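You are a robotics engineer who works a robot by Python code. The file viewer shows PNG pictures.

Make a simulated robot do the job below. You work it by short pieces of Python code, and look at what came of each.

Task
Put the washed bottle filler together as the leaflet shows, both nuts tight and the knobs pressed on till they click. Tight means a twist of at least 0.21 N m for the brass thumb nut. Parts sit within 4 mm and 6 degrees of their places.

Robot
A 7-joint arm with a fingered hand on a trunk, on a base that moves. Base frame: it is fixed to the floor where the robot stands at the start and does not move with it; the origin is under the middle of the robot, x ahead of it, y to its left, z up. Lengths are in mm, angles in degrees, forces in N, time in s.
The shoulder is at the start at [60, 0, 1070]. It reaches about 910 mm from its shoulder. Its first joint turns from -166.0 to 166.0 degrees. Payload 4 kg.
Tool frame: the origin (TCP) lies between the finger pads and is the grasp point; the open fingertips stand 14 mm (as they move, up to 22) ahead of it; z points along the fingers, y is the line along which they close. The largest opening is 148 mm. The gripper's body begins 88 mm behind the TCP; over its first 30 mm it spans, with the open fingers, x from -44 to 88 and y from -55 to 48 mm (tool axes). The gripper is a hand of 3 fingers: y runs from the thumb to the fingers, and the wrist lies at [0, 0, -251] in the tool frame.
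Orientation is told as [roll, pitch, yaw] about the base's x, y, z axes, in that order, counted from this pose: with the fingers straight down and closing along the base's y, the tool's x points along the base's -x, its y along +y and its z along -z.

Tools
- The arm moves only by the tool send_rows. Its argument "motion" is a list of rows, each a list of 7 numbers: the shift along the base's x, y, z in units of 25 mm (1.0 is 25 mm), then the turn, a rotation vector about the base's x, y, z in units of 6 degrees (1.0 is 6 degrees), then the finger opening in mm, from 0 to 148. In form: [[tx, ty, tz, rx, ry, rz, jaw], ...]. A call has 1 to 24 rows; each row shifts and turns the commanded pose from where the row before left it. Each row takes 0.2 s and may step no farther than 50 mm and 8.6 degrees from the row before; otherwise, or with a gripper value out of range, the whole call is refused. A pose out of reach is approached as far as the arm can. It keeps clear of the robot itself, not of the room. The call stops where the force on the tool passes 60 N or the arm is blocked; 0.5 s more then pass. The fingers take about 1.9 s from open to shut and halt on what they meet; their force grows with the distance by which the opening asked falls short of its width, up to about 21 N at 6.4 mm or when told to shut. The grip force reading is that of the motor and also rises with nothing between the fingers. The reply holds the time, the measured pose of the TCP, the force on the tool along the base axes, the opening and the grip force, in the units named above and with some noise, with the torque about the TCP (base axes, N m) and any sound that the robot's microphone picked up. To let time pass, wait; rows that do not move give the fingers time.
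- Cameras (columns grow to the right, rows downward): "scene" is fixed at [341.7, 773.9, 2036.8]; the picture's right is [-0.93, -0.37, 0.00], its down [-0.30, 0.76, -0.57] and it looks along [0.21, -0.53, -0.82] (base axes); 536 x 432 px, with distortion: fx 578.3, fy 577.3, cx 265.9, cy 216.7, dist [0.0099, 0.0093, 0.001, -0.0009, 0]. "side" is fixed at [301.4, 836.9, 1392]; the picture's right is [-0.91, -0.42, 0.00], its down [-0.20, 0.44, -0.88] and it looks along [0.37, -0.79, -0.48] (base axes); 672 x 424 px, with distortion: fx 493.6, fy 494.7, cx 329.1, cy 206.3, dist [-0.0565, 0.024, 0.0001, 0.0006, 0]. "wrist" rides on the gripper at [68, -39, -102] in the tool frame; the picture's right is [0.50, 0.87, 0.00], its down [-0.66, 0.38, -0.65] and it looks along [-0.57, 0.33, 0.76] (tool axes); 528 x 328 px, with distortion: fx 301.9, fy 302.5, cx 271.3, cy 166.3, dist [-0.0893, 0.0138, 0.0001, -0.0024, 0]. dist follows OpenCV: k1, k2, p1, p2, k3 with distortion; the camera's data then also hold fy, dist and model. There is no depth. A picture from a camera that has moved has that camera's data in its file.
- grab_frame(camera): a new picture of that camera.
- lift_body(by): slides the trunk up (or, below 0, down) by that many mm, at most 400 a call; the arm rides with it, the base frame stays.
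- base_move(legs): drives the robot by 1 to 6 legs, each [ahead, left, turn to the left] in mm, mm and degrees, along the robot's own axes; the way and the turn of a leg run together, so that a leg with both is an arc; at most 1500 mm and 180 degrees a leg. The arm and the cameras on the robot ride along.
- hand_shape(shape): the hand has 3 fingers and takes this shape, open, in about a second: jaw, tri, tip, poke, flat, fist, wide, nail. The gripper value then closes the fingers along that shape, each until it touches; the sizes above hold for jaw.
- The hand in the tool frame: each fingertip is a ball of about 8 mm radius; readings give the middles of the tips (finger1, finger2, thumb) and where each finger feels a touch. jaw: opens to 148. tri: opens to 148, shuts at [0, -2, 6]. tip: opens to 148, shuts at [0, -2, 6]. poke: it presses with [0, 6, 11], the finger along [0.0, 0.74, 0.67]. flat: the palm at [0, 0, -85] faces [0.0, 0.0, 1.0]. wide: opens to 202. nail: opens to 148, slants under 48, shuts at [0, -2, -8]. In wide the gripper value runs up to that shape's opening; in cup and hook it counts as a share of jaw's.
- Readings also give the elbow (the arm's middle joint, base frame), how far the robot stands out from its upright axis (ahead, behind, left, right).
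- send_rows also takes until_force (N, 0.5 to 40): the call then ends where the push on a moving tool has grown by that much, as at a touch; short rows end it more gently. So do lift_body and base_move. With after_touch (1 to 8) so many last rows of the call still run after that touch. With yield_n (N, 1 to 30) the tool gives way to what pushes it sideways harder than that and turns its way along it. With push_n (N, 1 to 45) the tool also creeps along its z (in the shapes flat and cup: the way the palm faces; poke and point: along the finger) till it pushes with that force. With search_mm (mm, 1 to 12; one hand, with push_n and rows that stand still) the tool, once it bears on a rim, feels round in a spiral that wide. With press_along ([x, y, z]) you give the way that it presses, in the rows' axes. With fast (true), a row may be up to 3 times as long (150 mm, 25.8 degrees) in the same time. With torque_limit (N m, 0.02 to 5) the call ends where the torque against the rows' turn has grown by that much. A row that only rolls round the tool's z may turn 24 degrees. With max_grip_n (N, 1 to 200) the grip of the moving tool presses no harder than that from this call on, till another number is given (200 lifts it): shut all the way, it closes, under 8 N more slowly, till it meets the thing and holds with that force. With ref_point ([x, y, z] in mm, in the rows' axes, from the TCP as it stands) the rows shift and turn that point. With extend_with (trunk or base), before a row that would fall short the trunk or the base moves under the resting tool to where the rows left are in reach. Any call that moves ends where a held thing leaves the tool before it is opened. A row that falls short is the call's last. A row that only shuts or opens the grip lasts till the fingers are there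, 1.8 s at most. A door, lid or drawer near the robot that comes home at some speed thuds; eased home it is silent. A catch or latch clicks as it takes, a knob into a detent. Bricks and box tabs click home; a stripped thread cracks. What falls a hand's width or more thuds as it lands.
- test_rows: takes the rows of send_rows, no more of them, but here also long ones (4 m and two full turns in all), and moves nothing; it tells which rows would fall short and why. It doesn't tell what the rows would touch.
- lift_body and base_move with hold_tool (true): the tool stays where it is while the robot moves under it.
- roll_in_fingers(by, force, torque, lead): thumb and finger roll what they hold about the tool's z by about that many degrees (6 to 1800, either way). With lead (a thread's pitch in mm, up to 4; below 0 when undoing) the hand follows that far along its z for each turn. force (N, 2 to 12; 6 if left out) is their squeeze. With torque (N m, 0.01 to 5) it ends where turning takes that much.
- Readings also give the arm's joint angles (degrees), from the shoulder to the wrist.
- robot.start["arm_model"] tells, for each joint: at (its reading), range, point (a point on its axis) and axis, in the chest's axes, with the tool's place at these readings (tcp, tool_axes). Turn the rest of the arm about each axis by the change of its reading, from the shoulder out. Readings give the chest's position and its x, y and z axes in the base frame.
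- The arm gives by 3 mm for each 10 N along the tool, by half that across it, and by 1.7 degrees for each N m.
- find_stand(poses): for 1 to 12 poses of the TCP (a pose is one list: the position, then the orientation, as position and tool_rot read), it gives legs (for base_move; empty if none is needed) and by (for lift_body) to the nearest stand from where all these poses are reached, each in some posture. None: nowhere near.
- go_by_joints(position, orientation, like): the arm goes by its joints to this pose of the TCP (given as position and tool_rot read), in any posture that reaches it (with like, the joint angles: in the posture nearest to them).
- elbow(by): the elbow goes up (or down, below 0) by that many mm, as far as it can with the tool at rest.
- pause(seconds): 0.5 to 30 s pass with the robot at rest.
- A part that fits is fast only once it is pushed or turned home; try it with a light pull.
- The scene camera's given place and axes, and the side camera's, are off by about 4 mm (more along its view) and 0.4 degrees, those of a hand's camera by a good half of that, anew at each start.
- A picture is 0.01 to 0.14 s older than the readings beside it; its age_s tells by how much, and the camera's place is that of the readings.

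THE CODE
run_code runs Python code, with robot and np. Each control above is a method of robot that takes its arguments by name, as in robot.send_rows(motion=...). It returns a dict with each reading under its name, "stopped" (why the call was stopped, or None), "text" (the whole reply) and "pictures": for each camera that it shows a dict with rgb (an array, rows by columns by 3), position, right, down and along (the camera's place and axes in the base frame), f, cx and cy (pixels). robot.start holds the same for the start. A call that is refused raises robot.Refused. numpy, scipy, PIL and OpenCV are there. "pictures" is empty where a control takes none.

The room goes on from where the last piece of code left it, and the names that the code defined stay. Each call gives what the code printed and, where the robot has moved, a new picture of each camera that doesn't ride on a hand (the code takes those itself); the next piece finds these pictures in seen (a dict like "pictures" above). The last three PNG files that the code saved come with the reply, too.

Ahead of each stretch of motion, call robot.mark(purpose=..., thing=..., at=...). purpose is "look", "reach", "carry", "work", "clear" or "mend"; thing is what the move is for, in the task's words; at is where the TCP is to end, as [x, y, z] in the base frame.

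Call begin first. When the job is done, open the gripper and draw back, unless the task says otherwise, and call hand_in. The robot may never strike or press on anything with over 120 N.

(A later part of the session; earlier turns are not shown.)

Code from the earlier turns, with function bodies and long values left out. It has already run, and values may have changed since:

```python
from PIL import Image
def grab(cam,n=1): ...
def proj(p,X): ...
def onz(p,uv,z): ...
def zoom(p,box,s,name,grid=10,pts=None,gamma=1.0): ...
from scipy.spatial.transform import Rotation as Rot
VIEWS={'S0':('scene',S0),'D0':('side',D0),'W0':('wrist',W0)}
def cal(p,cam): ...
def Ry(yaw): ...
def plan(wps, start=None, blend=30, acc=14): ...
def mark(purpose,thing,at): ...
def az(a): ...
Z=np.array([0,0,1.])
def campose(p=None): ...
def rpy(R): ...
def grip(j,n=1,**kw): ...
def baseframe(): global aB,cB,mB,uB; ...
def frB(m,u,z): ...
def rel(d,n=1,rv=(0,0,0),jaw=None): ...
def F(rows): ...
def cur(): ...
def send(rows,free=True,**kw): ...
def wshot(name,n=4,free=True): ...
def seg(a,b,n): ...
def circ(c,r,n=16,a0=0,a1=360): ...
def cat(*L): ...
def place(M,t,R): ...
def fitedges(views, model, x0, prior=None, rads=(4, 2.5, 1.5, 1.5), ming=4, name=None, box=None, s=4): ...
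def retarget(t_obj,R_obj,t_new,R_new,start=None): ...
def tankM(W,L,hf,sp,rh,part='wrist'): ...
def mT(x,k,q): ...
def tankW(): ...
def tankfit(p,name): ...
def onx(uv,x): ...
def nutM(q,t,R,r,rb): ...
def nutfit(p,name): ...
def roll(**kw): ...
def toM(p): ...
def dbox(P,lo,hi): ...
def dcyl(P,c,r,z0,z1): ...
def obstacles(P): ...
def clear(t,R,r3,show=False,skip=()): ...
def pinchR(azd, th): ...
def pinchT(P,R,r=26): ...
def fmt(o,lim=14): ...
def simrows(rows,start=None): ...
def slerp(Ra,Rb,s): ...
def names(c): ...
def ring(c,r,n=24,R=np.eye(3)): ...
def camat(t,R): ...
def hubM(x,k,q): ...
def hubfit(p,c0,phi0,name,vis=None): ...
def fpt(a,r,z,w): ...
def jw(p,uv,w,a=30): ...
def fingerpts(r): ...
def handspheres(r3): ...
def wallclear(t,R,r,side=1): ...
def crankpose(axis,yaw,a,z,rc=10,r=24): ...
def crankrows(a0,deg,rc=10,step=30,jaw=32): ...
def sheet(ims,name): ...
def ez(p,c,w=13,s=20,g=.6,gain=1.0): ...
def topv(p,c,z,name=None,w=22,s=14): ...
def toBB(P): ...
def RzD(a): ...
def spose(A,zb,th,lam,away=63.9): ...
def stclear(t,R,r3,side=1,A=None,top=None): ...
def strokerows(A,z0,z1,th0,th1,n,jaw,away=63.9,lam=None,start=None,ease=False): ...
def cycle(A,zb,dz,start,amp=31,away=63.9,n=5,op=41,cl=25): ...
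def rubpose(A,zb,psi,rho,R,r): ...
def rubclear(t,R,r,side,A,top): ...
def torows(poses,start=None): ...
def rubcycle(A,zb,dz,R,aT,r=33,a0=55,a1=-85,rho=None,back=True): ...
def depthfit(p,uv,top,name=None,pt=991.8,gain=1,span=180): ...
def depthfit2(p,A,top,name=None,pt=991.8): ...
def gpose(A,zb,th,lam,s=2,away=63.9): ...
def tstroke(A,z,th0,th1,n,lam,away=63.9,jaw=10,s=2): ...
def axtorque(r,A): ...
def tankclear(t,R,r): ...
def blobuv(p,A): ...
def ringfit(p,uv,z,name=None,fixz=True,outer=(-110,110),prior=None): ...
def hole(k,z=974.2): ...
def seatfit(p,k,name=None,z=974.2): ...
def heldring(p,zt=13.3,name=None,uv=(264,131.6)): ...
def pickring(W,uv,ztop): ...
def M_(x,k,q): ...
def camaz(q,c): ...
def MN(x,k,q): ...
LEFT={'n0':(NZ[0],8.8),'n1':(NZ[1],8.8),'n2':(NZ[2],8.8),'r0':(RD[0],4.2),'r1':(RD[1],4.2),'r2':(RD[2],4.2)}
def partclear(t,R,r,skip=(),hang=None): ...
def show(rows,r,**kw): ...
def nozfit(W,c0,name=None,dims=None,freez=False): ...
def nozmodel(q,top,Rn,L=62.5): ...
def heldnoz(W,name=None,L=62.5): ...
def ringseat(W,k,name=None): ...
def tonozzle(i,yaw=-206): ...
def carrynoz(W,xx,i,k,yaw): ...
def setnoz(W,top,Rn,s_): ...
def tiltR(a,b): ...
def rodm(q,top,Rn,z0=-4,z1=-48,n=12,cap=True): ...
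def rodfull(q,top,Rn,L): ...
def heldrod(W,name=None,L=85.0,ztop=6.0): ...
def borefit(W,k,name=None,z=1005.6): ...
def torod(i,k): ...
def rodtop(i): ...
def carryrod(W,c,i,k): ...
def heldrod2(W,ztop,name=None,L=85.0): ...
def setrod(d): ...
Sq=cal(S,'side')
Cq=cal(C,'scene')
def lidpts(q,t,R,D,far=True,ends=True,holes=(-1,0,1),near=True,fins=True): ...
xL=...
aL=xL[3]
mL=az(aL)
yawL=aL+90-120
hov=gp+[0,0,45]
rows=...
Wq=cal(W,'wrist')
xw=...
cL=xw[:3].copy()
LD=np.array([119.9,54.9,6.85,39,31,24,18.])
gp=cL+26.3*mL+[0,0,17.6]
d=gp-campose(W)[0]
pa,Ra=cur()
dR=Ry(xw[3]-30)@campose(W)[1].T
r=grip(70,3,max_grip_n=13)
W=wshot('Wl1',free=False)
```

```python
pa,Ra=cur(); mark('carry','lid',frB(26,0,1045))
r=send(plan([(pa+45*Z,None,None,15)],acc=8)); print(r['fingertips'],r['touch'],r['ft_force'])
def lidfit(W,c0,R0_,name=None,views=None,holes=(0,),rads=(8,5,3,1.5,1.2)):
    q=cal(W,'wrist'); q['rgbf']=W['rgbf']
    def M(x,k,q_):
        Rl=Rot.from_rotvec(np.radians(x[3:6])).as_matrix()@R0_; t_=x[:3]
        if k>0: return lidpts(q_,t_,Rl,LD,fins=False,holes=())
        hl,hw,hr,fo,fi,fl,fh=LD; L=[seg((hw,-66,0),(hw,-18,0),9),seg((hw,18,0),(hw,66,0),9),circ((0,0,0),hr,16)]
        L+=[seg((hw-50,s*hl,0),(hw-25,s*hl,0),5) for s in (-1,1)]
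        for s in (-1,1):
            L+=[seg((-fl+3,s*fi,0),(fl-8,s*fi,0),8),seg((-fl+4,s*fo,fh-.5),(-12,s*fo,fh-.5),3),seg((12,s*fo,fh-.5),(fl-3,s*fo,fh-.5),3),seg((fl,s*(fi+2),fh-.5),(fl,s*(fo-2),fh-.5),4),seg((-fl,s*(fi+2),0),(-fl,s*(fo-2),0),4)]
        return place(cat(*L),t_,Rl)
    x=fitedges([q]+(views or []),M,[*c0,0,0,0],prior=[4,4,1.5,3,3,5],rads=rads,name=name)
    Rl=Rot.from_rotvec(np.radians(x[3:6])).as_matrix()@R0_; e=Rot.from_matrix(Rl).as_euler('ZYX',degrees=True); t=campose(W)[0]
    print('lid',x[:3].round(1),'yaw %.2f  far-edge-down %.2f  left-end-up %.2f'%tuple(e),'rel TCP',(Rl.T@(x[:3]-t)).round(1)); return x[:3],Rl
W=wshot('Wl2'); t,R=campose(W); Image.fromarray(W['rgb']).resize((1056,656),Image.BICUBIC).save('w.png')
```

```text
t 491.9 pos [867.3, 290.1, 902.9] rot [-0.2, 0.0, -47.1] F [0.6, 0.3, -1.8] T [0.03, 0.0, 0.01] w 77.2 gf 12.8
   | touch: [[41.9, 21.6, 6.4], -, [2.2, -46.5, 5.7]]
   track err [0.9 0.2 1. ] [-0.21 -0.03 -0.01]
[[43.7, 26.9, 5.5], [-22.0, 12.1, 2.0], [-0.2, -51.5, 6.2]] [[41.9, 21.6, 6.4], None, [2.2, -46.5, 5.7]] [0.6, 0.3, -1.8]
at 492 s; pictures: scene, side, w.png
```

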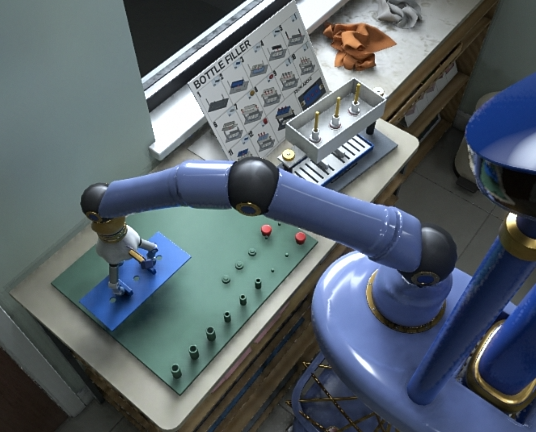

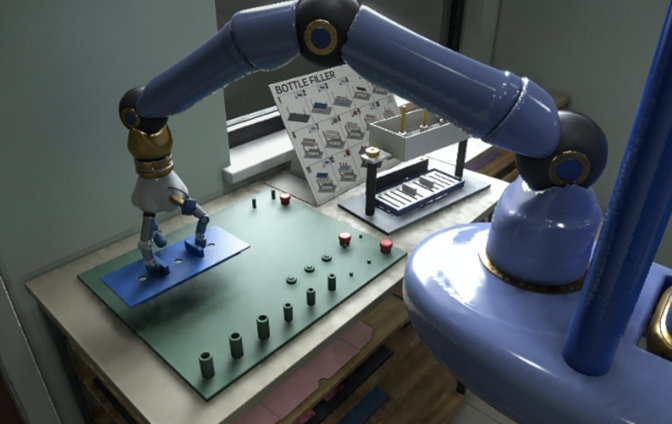

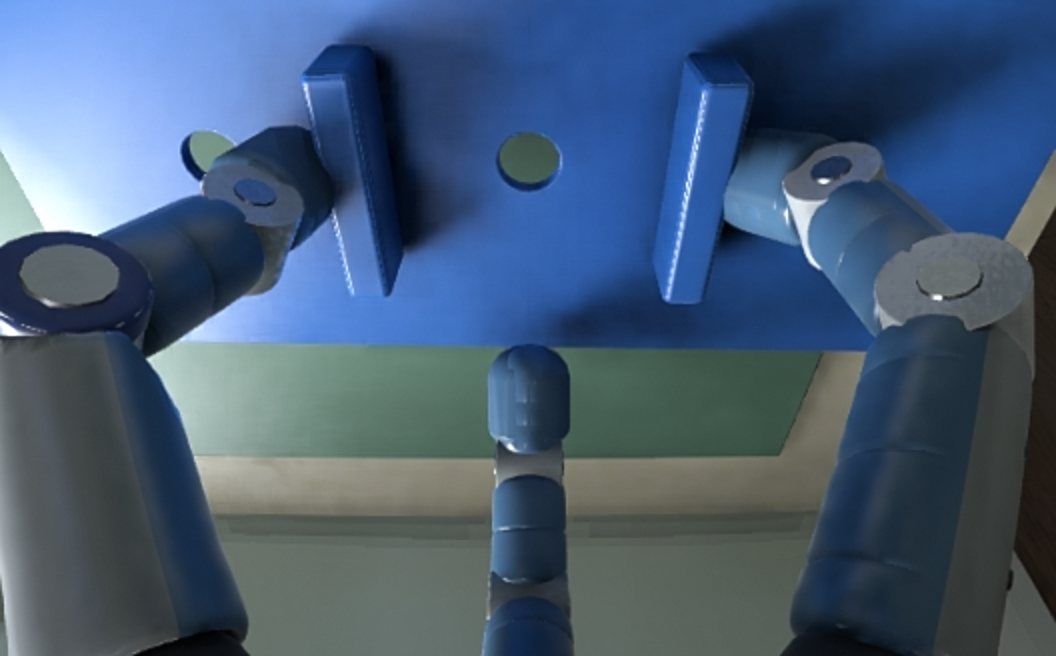

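```python
S=grab('side',10); C=grab('scene',10); Sq=cal(S,'side'); Cq=cal(C,'scene'); Sq['rgbf']=S['rgbf']; Cq['rgbf']=C['rgbf']
c0=onz(cal(W,'wrist'),(264.8,80.3),t[2]-18.8); tl,Rl=lidfit(W,c0,RzD(aL-1),'a.png')
zoom(S,(95,215,260,320),8,'b.png',gamma=.8)
def lidclear(t,R,tl,Rl,t0,R0_):
    # lid carried rigidly with the tool
    dR=R@R0_.T; c=t+dR@(tl-t0); Rr=dR@Rl
    g=np.array([[x,y,z] for x in np.linspace(-55,55,12) for y in np.linspace(-120,120,25) for z in (0,-11)]); P=c+g@Rr.T
    out={k:round(float(dcyl(P,cc[:2],rr_,800,cc[2]).min()),1) for k,(cc,rr_) in LEFT.items()}
    out['tank']=round(float(dbox(toBB(P),(-55.2,-120.2,960),(54.2,119.2,1023)).min()),1); out['post']=round(float(dcyl(P,(627.3,-88.1),22,800,993).min()),1)
    for k,v in obstacles(P).items(): out[k]=round(float(v.min()),1)
    k=min(out,key=out.get); return k,out[k]
pa,Ra=cur(); RB_=RzD(aB-90)
tH,RH=retarget(tl,Rl,hole(0,1092),RB_,start=(t,R)); print(tH,rpy(RH))
rows=plan([(pa+[-8,-15,50],None,None,30),(np.array([705,25,1108.]),RH,None,44),(tH+[0,0,8]+25*uB,RH,None,40),(tH,RH,None,18)],acc=9)
for p,R_,j in simrows(rows): print(p.round(0),rpy(R_).round(1),lidclear(p,R_,tl,Rl,t,R))
print(robot.test_rows(motion=F(rows)[:24])['text'])
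```

```text
fit [844.76 296.93 884.52   0.31   0.53   0.02] sd [0.09 0.05 0.12 0.08 0.12 0.09] n 87 med 0.25 out 3
lid [844.8 296.9 884.5] yaw -18.30  far-edge-down 0.60  left-end-up 0.13 rel TCP [-23.1  -0.2 -18.4]
[ 577.04966437 -242.00595164 1110.40462714] [  0.02999575  -0.57870996 -54.91678195]
[865. 287. 911.] [  0.    0.  -47.1] ('mat', 52.4)
[862. 282. 927.] [  0.    0.  -47.1] ('mat', 68.8)
[856. 271. 949.] [  0.    0.  -47.1] ('mat', 91.0)
[842. 248. 969.] [  0.   -0.  -47.9] ('mat', 110.4)
[823. 218. 988.] [  0.   -0.1 -48.9] ('mat', 129.7)
[ 804.  186. 1008.] [  0.   -0.2 -49.9] ('mat', 149.7)
[ 784.  154. 1028.] [  0.   -0.3 -50.9] ('post', 141.3)
[ 765.  122. 1047.] [  0.   -0.3 -51.9] ('post', 108.1)
[ 745.   90. 1067.] [  0.   -0.4 -52.9] ('post', 82.1)
[ 725.   58. 1087.] [  0.   -0.5 -53.9] ('post', 72.3)
[ 706.   26. 1104.] [  0.   -0.6 -54.9] ('tank', 77.3)
[ 689.   -8. 1109.] [  0.   -0.6 -54.9] ('tank', 60.2)
[ 672.  -43. 1111.] [  0.   -0.6 -54.9] ('t1', 29.3)
[ 656.  -78. 1112.] [  0.   -0.6 -54.9] ('t1', 17.0)
[ 639. -113. 1114.] [  0.   -0.6 -54.9] ('t1', 18.4)
[ 623. -147. 1115.] [  0.   -0.6 -54.9] ('t0', 19.9)
[ 607. -180. 1117.] [  0.   -0.6 -54.9] ('t0', 21.3)
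[ 595. -205. 1118.] [  0.   -0.6 -54.9] ('t-1', 22.4)
[ 586. -223. 1117.] [  0.   -0.6 -54.9] ('t-1', 21.2)
[ 580. -236. 1113.] [  0.   -0.6 -54.9] ('t-1', 17.1)
[ 577. -242. 1110.] [  0.   -0.6 -54.9] ('t-1', 15.0)
every row is in reach
fingertips at the last pose, as now bent (base frame): [[574.0, -190.0, 1104.0], [599.0, -253.0, 1109.0], [534.0, -271.0, 1104.0]]
at 492 s; pictures: scene, side, a.png, b.png
```

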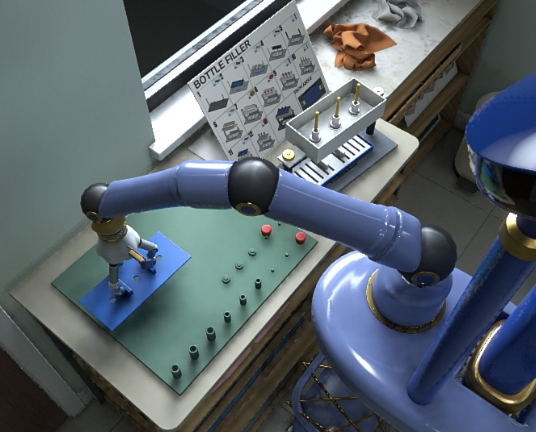

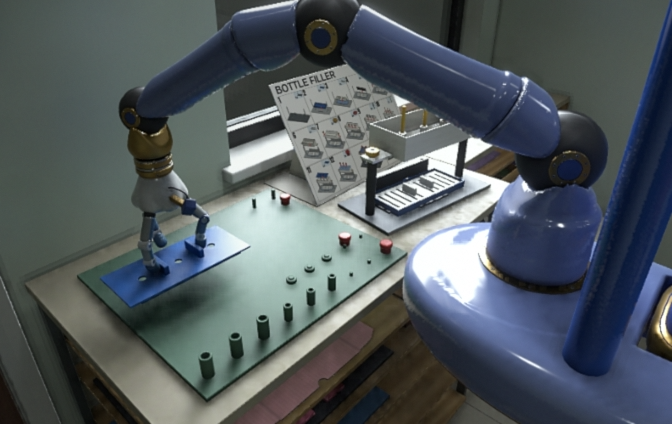

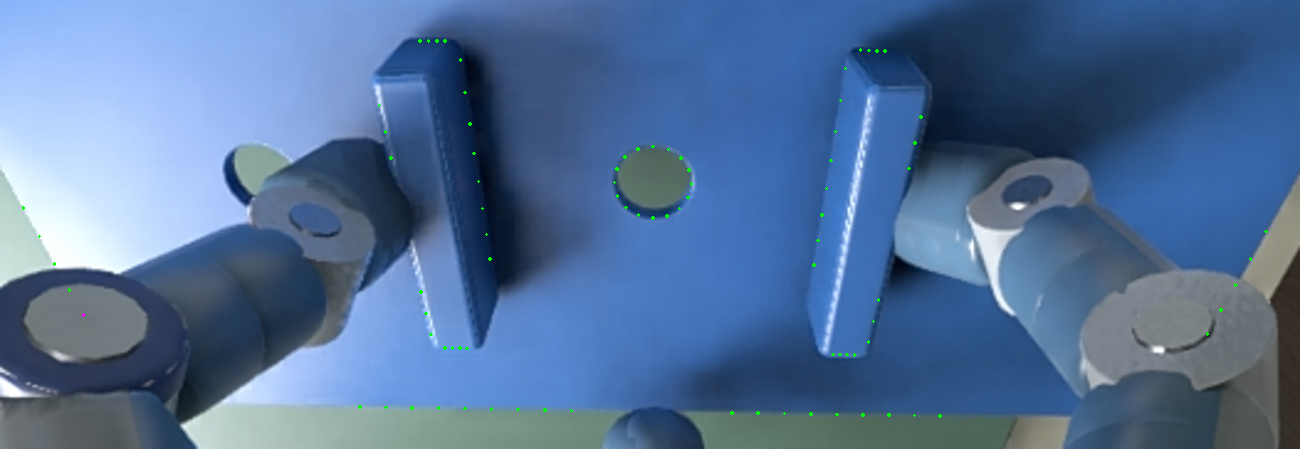

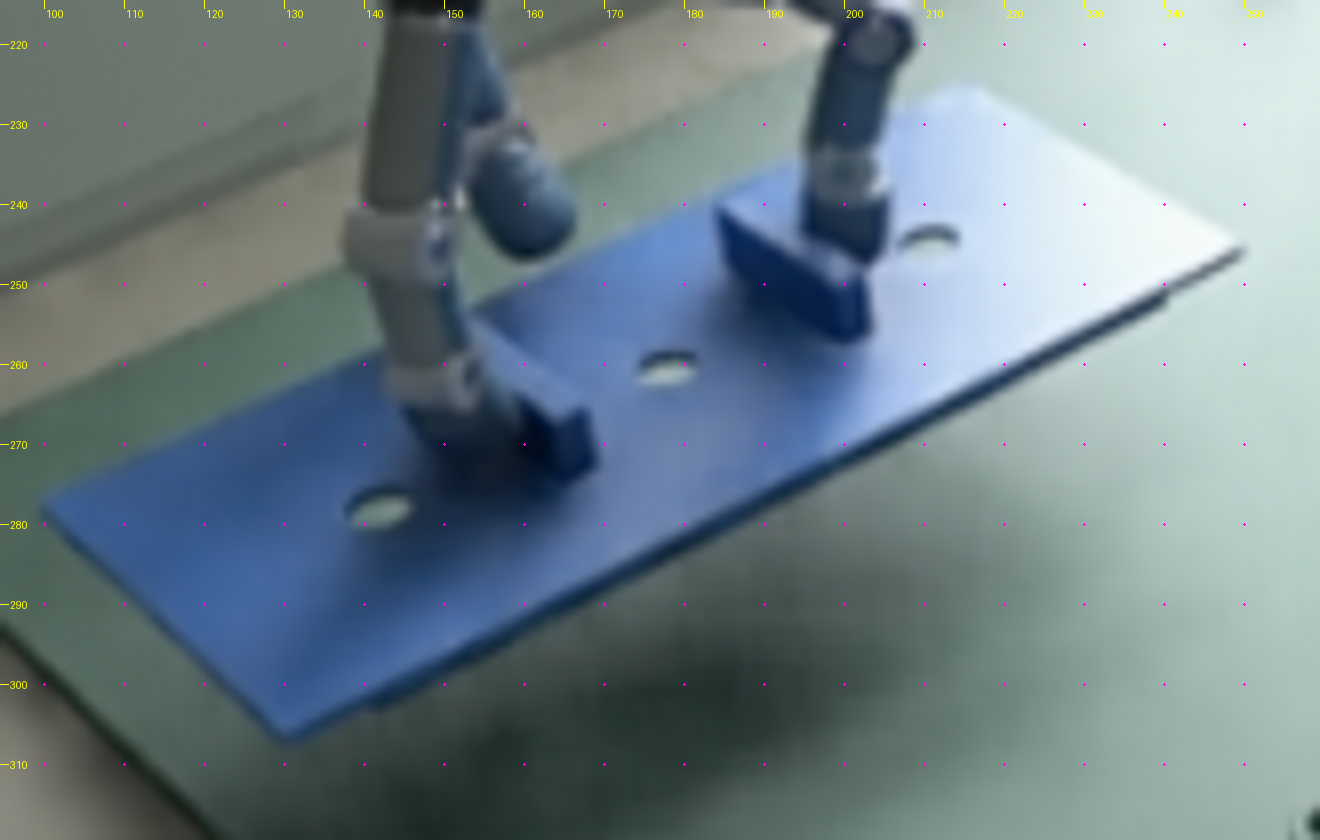

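```python
C0=Cq; S0=Sq; t0_,R0_=t,R
r=send(rows); print(r['fingertips'],r['touch'],r['ft_force'])
W=wshot('Wl3'); t,R=campose(W); Image.fromarray(W['rgb']).resize((1056,656),Image.BICUBIC).save('w.png')
S=grab('side',10); C=grab('scene',10); Sq=cal(S,'side'); Cq=cal(C,'scene'); Sq['rgbf']=S['rgbf']; Cq['rgbf']=C['rgbf']
dR=R@R0_.T; tl,Rl=lidfit(W,t+dR@(tl-t0_),dR@Rl,'a.png'); print(toBB(tl))
zoom(S,(355,55,490,165),9,'b.png',gamma=.8,pts=proj(Sq,[hole(k,1065.7) for k in (-1,0,1)]+[tl+69.9*k*Rl[:,1] for k in (-1,0,1)]))
```

```text
t 496.4 pos [577.9, -241.3, 1110.4] rot [0.0, -0.5, -55.0] F [0.0, 0.2, -1.2] T [-0.02, -0.05, -0.01] w 77.2 gf 12.7
   | touch: [[41.4, 21.9, 5.5], -, [2.6, -47.4, 5.5]]
   track err [-0.3  0.3  0.4] [-0.04  0.17 -0.13]
[[43.8, 26.2, 6.8], [-22.0, 12.1, 2.0], [-0.2, -51.5, 6.2]] [[41.4, 21.9, 5.5], None, [2.6, -47.4, 5.5]] [0.0, 0.2, -1.2]
fit [ 555.79 -231.47 1092.4     0.44    0.78    0.51] sd [0.08 0.05 0.1  0.07 0.11 0.08] n 84 med 0.24 out 3
lid [ 555.8 -231.5 1092.4] yaw -25.71  far-edge-down 1.06  left-end-up 0.10 rel TCP [-23.1   0.1 -18.8]
[  -1.1231213    -0.21205718 1092.40082552]
at 496 s; pictures: scene, side, w.png, a.png, b.png
```

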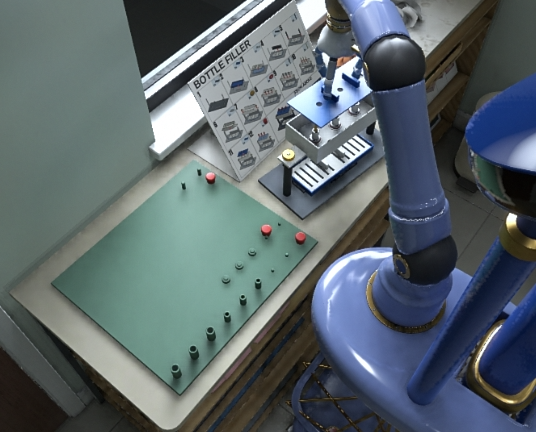

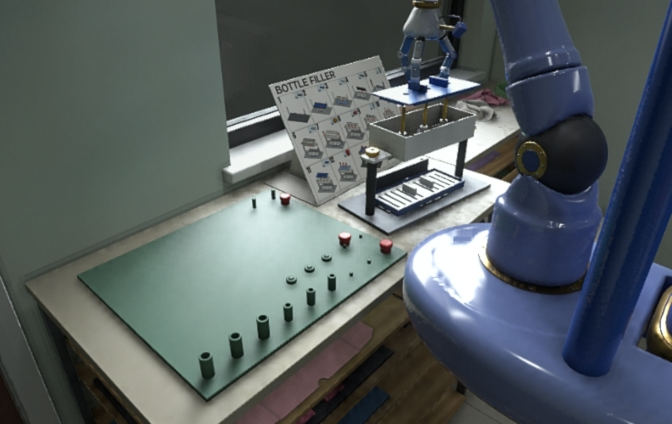

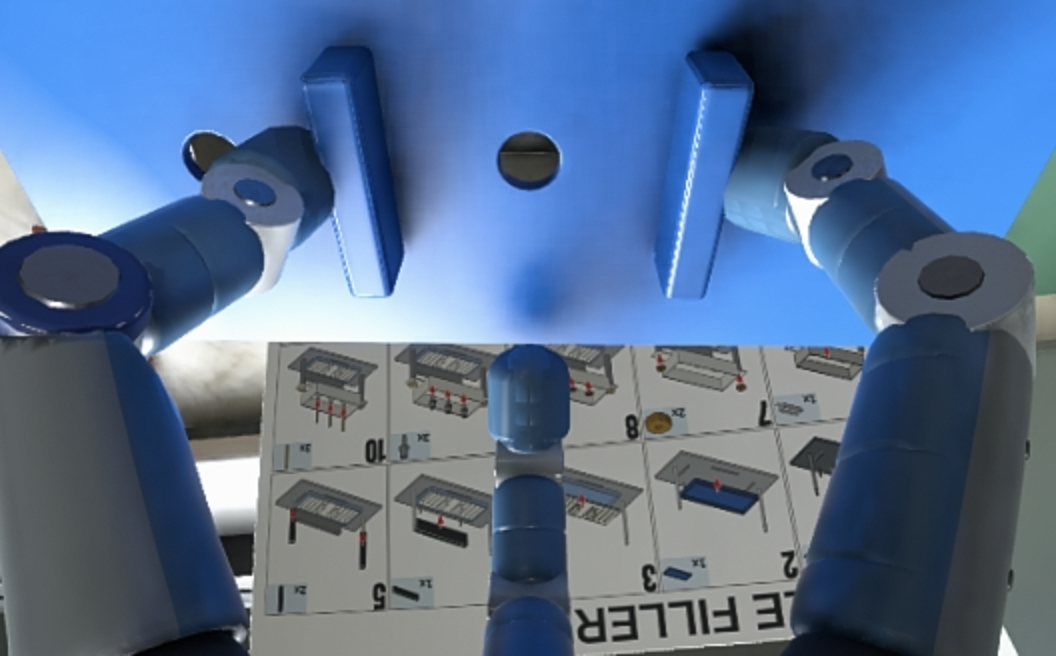

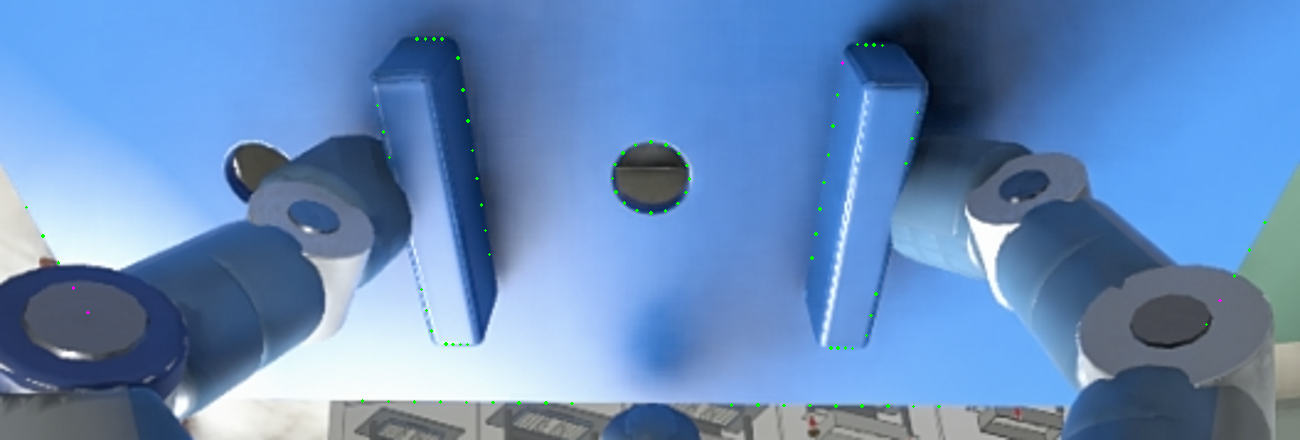

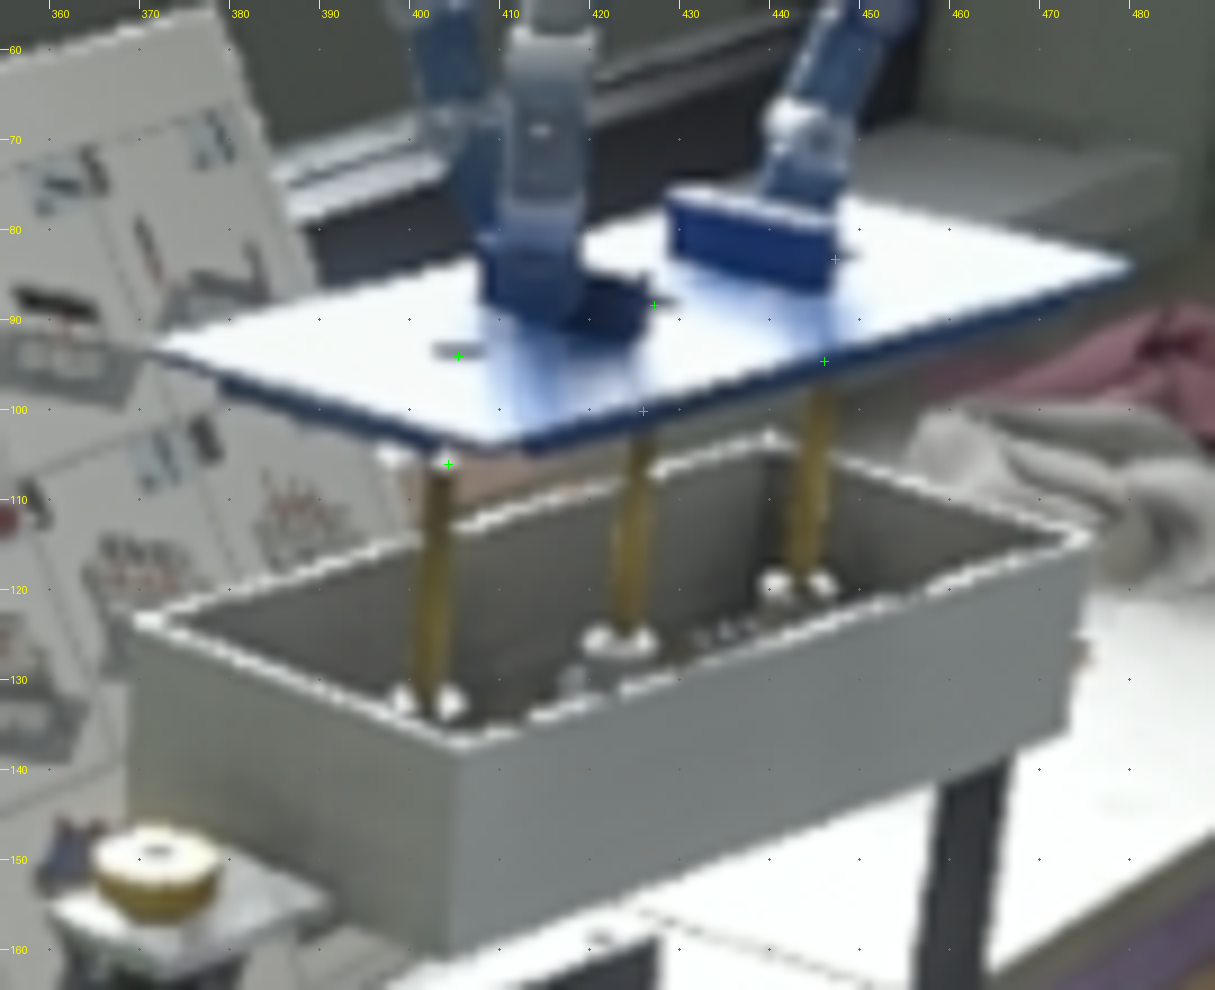

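```python
for k,uv in ((-1,(265.5,111.6)),(0,(266.6,111.6)),(1,(265.3,111.6))):
    p=onz(cal(VIEWS['Wrp%d'%k][1],'wrist'),uv,1065.7); print(k,(toBB(p)-[0,69.84*k,0]).round(1))
tn,Rn_=retarget(tl,Rl,hole(0,1072.5),RzD(aB-90)@tiltR(0,.4),start=(t,R)); pa,Ra=cur(); dR=Rn_@R.T
mark('carry','lid',pa+tn-t-46*Z)
send(plan([(pa+(tn-t),dR@Ra,None,9)],acc=7),free=False)
t0_,R0_=t,R; W=wshot('Wl4',free=False); t,R=campose(W); dR=R@R0_.T; tl,Rl=lidfit(W,t+dR@(tl-t0_),dR@Rl,None,rads=(3,1.5,1.2)); print(toBB(tl))
zoom(W,(235,55,295,105),14,'a.png',gamma=.7,pts=proj(cal(W,'wrist'),[hole(0,1065.7),tl]))
zoom(W,(80,50,140,100),14,'b.png',gamma=.7,pts=proj(cal(W,'wrist'),[hole(-1,1065.7),tl-69.9*Rl[:,1]]));
```

```text
-1 [  -0.6   -1.7 1065.7]
0 [   0.2   -2.3 1065.7]
1 [  -0.1    0.3 1065.7]
t 497.3 pos [577.3, -242.0, 1092.0] rot [0.4, -1.0, -55.6] F [0.4, -0.5, -1.3] T [0.02, -0.03, 0.01] w 77.2 gf 13.0
   | touch: [[41.8, 21.8, 5.7], -, [1.9, -47.0, 6.5]]
fit [ 556.22 -231.57 1072.97   -0.03    0.01   -0.03] sd [0.08 0.05 0.1  0.07 0.11 0.08] n 85 med 0.25 out 2
lid [ 556.2 -231.6 1073. ] yaw -26.26  far-edge-down 0.35  left-end-up 0.11 rel TCP [-23.1   0.1 -18.7]
[  -0.6920517    -0.11291348 1072.97478066]
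at 497 s; pictures: scene, side, a.png, b.png
```

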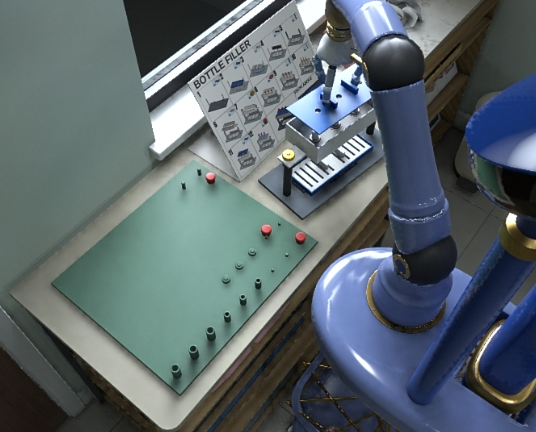

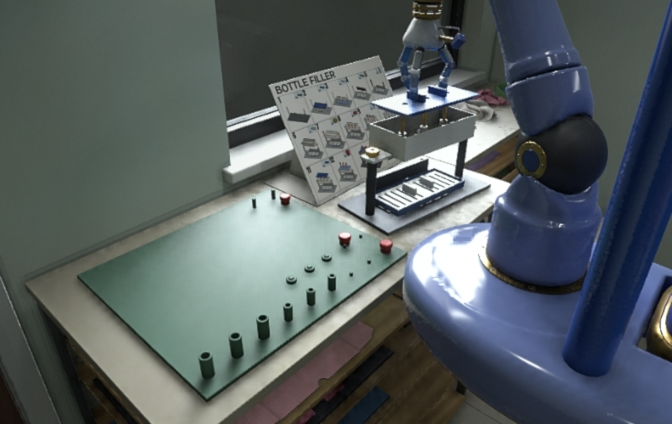

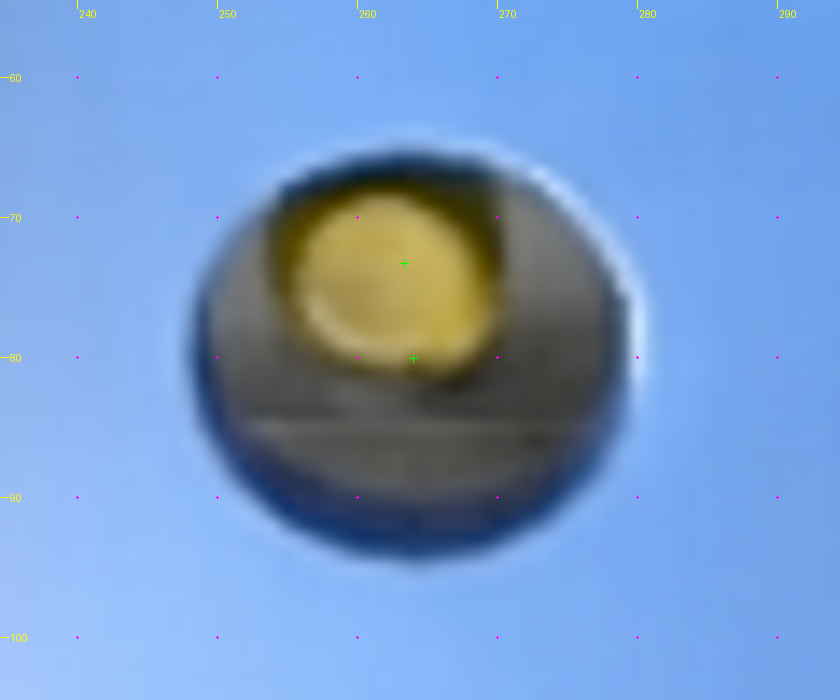

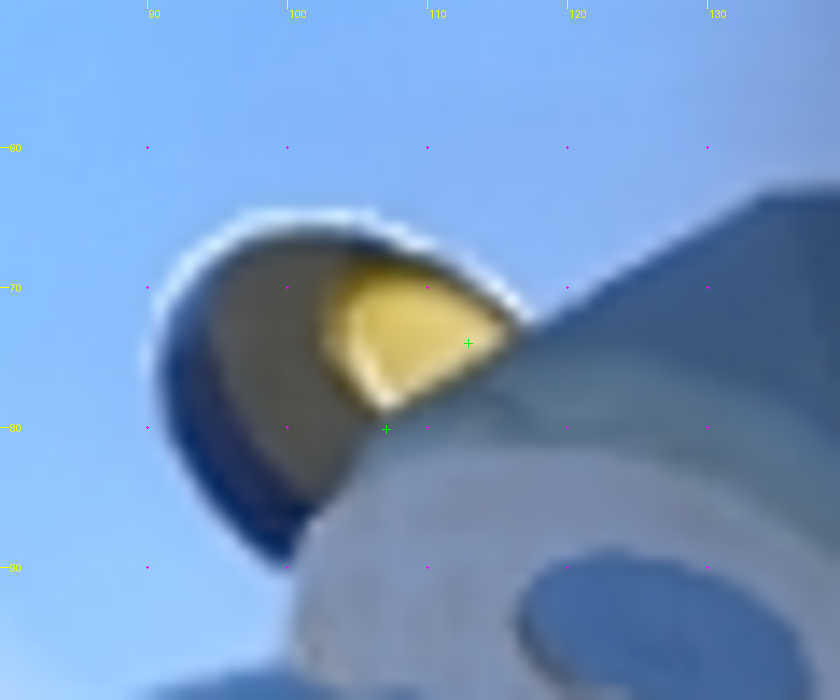

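```python
r=send(rel(-.5*uB+.4*mB-3*Z,1)+rel([0,0,-33.5],7),until_force=2.5); print(r['stopped'],r['touch'])
t0_,R0_=t,R; W=wshot('Wl5',free=False); t,R=campose(W); dR=R@R0_.T; tl,Rl=lidfit(W,t+dR@(tl-t0_),dR@Rl,None,rads=(3,1.5,1.2)); print(toBB(tl))
Image.fromarray(W['rgb']).resize((1056,656),Image.BICUBIC).save('w.png')
S=grab('side',10); C=grab('scene',10); Sq=cal(S,'side'); Cq=cal(C,'scene'); Sq['rgbf']=S['rgbf']; Cq['rgbf']=C['rgbf']
zoom(S,(355,65,490,165),9,'b.png',gamma=.8); zoom(C,(275,65,395,175),9,'a.png',gamma=.8);
```

```text
t 499.2 pos [577.0, -243.6, 1054.3] rot [0.4, -1.0, -55.6] F [0.6, 0.4, -1.1] T [-0.02, -0.01, 0.0] w 77.2 gf 13.3
   | touch: [[41.4, 21.5, 5.7], -, [1.6, -46.9, 6.4]]
   track err [-0.1 -0.2  0.1] [ 0.14  0.16 -0.2 ]
None [[41.4, 21.5, 5.7], None, [1.6, -46.9, 6.4]]
fit [ 556.29 -232.85 1035.98    0.05    0.05   -0.01] sd [0.08 0.05 0.09 0.07 0.11 0.09] n 82 med 0.27 out 10
lid [ 556.3 -232.9 1036. ] yaw -26.23  far-edge-down 0.41  left-end-up 0.15 rel TCP [-23.2   0.1 -18.7]
[  -0.06764192   -1.2318423  1035.98254938]
at 499 s; pictures: scene, side, w.png, b.png, a.png
```

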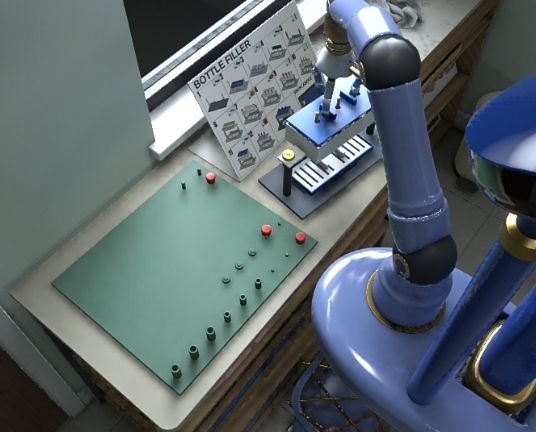

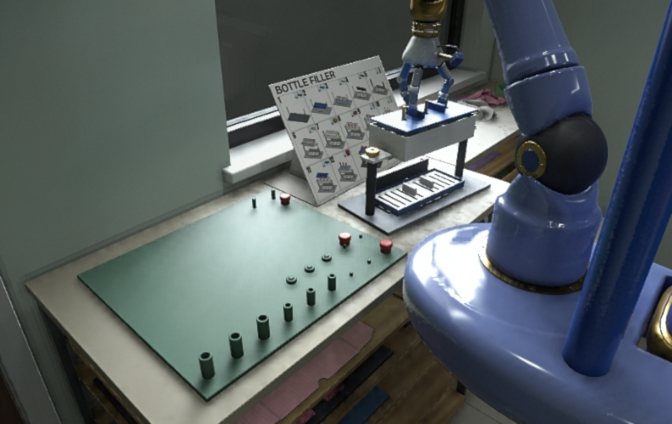

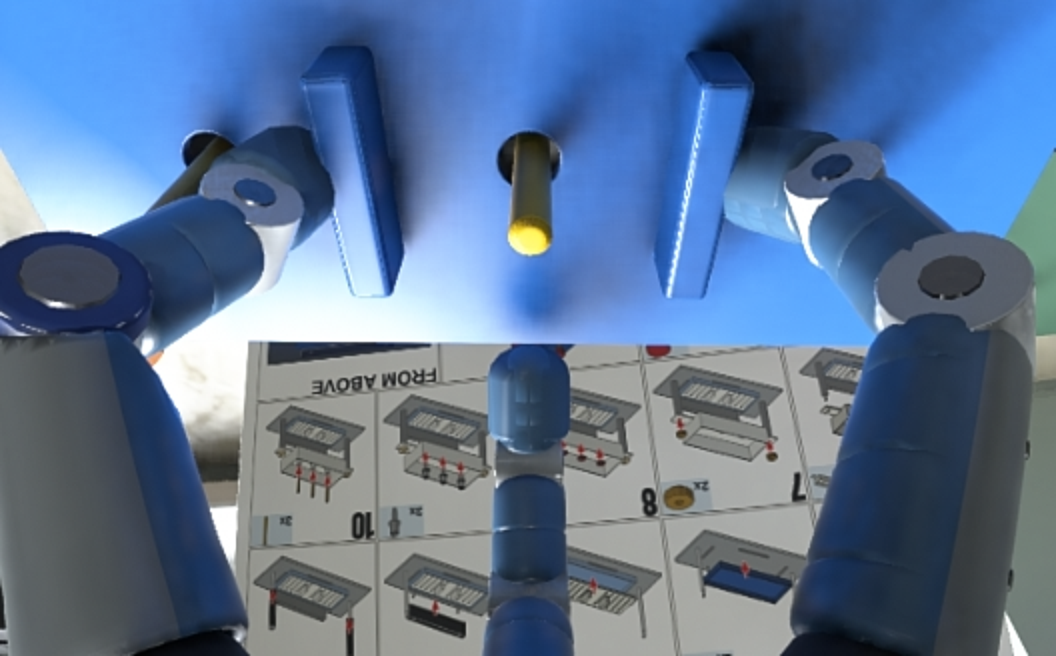

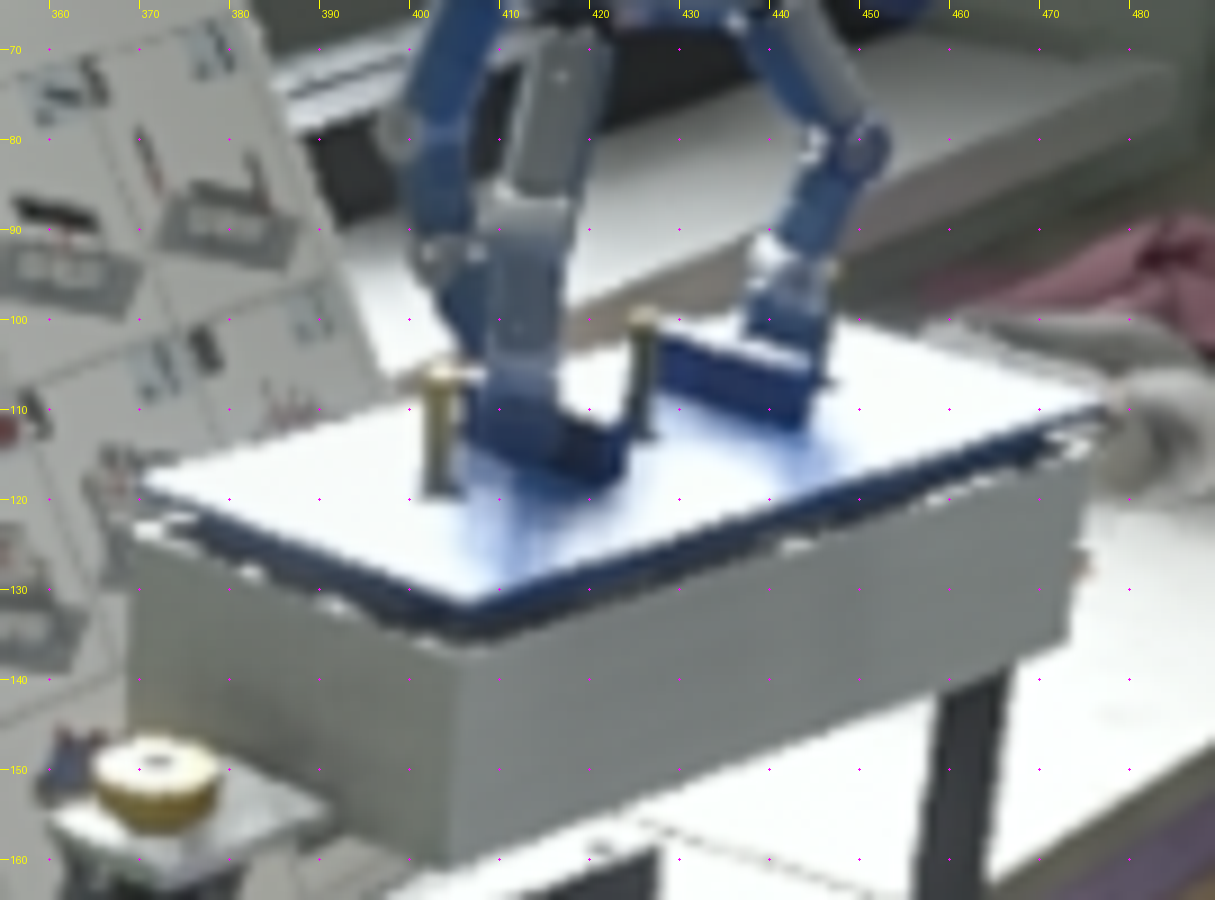

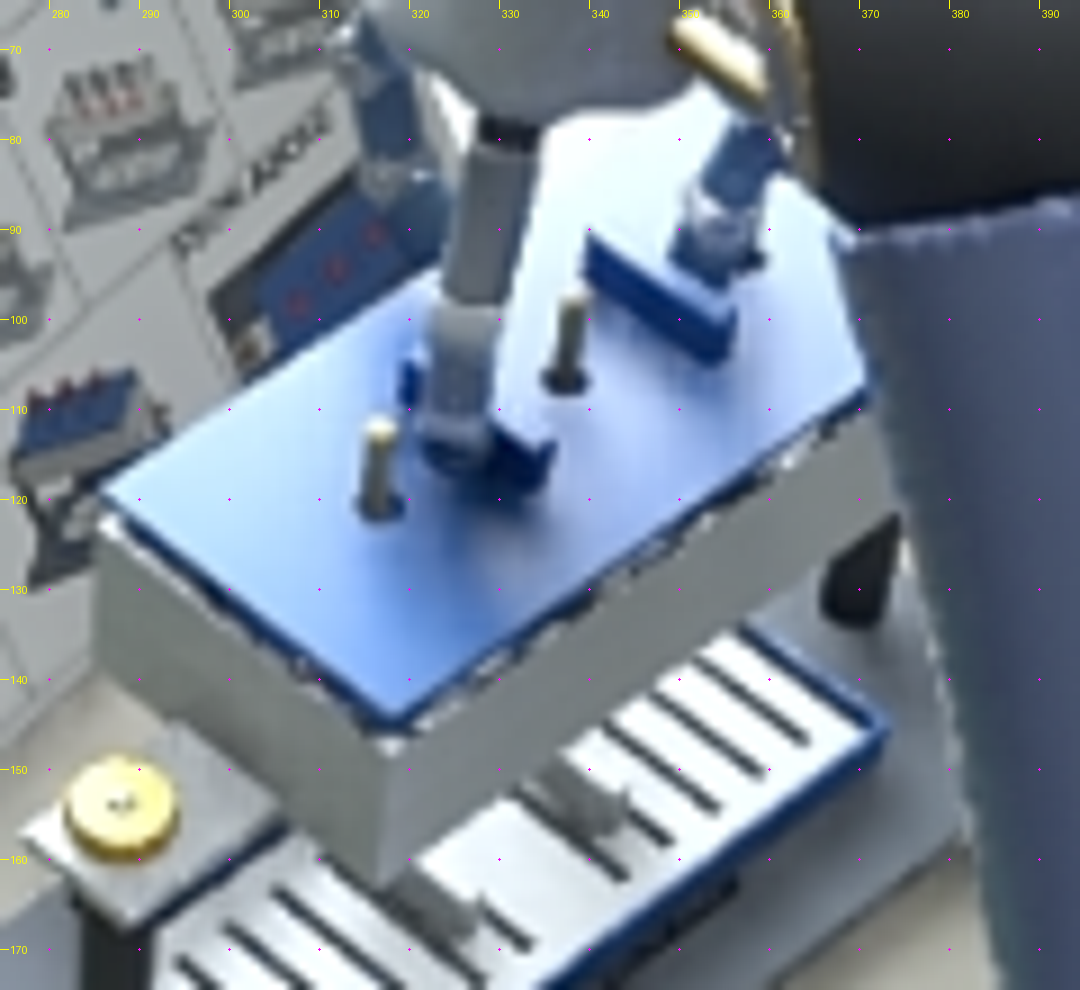

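```python
r=send(rel(.7*uB-.45*mB-1*Z,1,rv=(0,0,.12))+rel([0,0,-14],7),until_force=3.5); print(r['stopped'],r['touch'],r['torque'])
t0_,R0_=t,R; W=wshot('Wl6',free=False); t,R=campose(W); dR=R@R0_.T; tl,Rl=lidfit(W,t+dR@(tl-t0_),dR@Rl,None,rads=(3,1.5,1.2)); print(toBB(tl))
Image.fromarray(W['rgb']).resize((1056,656),Image.BICUBIC).save('w.png')
S=grab('side',10); C=grab('scene',10); Sq=cal(S,'side'); Cq=cal(C,'scene'); Sq['rgbf']=S['rgbf']; Cq['rgbf']=C['rgbf']
zoom(S,(355,65,490,165),9,'b.png',gamma=.8);
```

```text
t 501.2 pos [578.3, -241.6, 1045.0] rot [0.3, -1.0, -55.6] F [-0.6, 0.1, -1.3] T [-0.02, -0.02, -0.02] w 77.5 gf 12.9
   | touch: [[42.1, 21.5, 6.2], -, [1.8, -47.2, 5.9]]
   | stopped in row 7: the force on the tool changed by as much as was asked; the commanded pose now lies on the row's line, as far along as the tool got
stopped in row 7: the force on the tool changed by as much as was asked; the commanded pose now lies on the row's line, as far along as the tool got [[42.1, 21.5, 6.2], None, [1.8, -47.2, 5.9]] [-0.02, -0.02, -0.02]
fit [ 557.2  -231.12 1026.95   -0.5    -0.52   -0.03] sd [0.07 0.06 0.11 0.08 0.11 0.08] n 83 med 0.29 out 0
lid [ 557.2 -231.1 1026.9] yaw -26.31  far-edge-down -0.22  left-end-up -0.11 rel TCP [-23.5   0.5 -18.2]
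[  -0.01753125    0.72525347 1026.94751496]
at 501 s; pictures: scene, side, w.png, b.png
```

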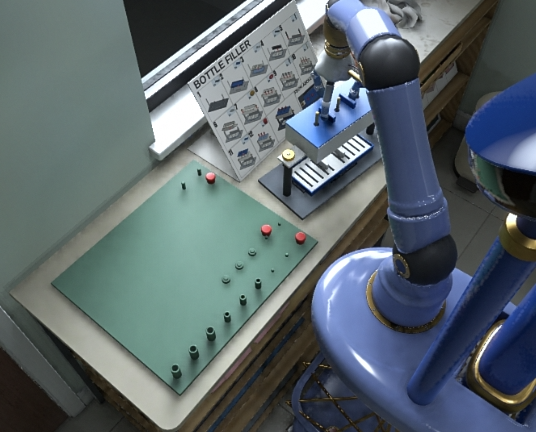

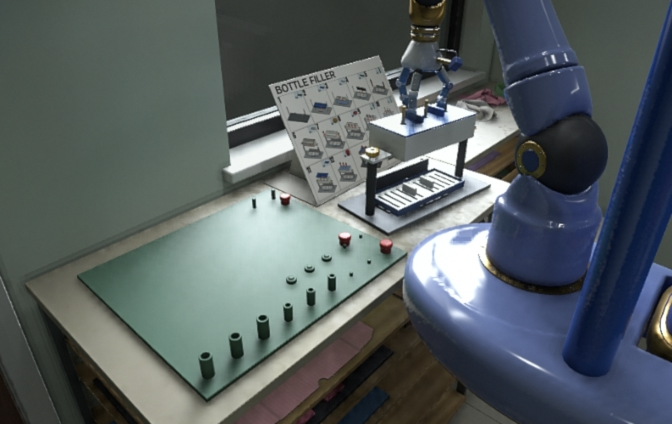

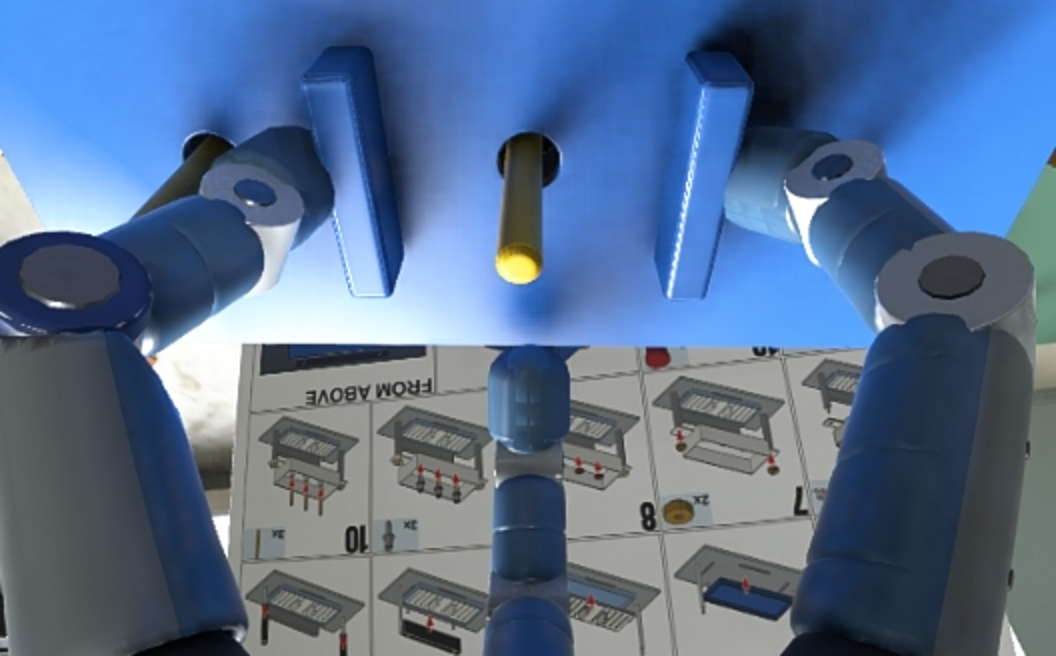

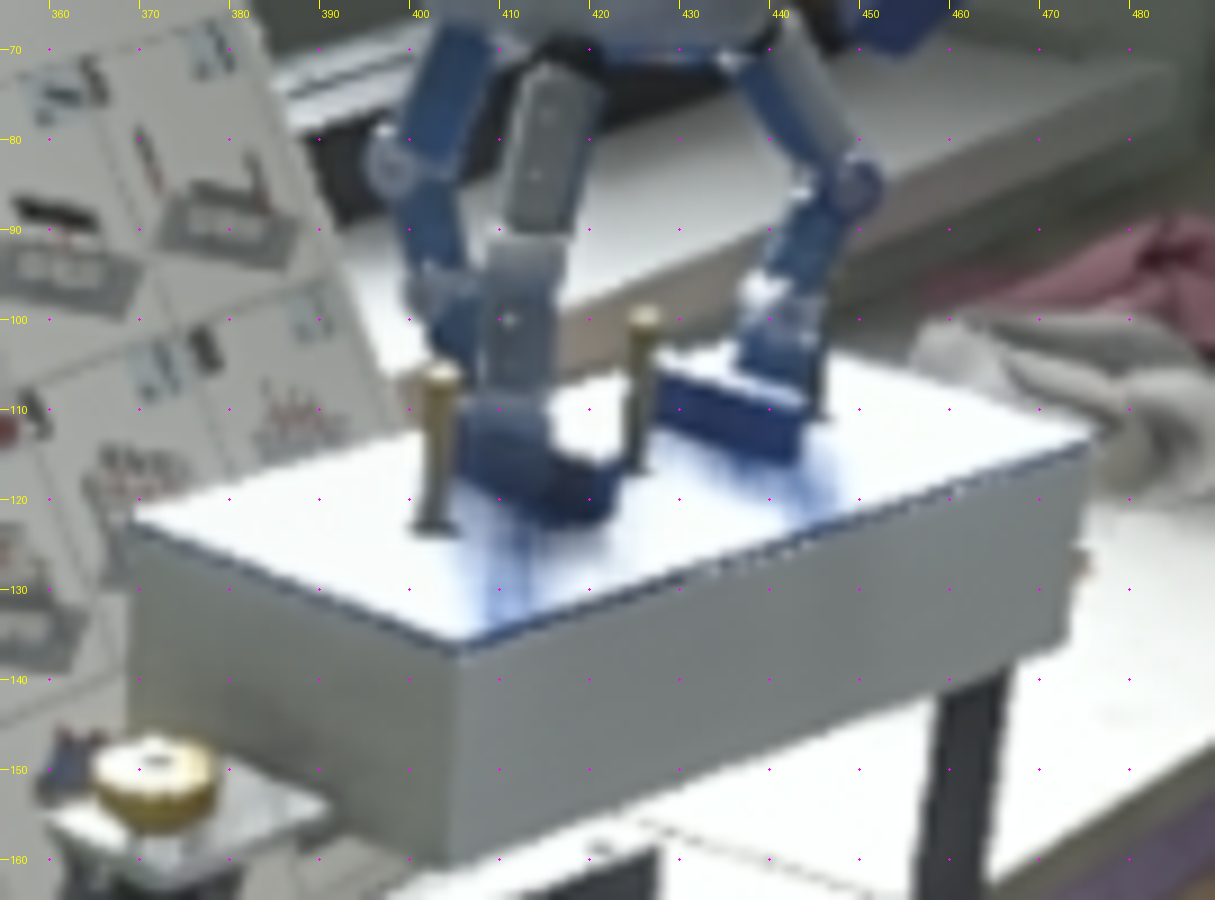

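```python
pa,Ra=cur(); mark('clear','lid',pa+52*Z)
r=grip(95,2); print(r['touch'])
r=send(plan([(pa+52*Z,None,None,16)],acc=8)); print(r['touch'])
W=wshot('Wl7'); Wq=cal(W,'wrist'); Wq['rgbf']=W['rgbf']
Image.fromarray(W['rgb']).resize((1056,656),Image.BICUBIC).save('w.png')
xw=fitedges([Wq],lambda x,k,q: lidpts(q,x[:3],RzD(x[3])@tiltR(x[4],x[5]),LD,near=False),[*tl,aB-90,0,0],prior=[3,3,1.5,1,2,2],rads=(3,2,1.5,1.2),name='a.png'); print(toBB(xw[:3]))
S=grab('side',10); C=grab('scene',10); Sq=cal(S,'side'); Cq=cal(C,'scene'); Sq['rgbf']=S['rgbf']; Cq['rgbf']=C['rgbf']
sheet([zoom(S,(330,225,400,260),9,None,gamma=.8),zoom(S,(245,185,300,220),9,None,gamma=.8)],'b.png')
```

```text
t 502.7 pos [578.4, -241.7, 1044.8] rot [0.3, -1.0, -55.6] F [1.1, -0.2, -0.5] T [-0.01, 0.0, -0.01] w 95.5 gf 0.0
   | mean force: [0.1, -0.29, 0.17]
   tips [[48.2, 28.4, 5.3], [-47.2, 26.3, 5.5], [-0.3, -56.0, 5.8]]
Traceback (most recent call last):
  File "code208", line 2, in <module>
    r=grip(95,2); print(r['touch'])
                        ~^^^^^^^^^
KeyError: 'touch'
at 503 s; pictures: scene, side
```

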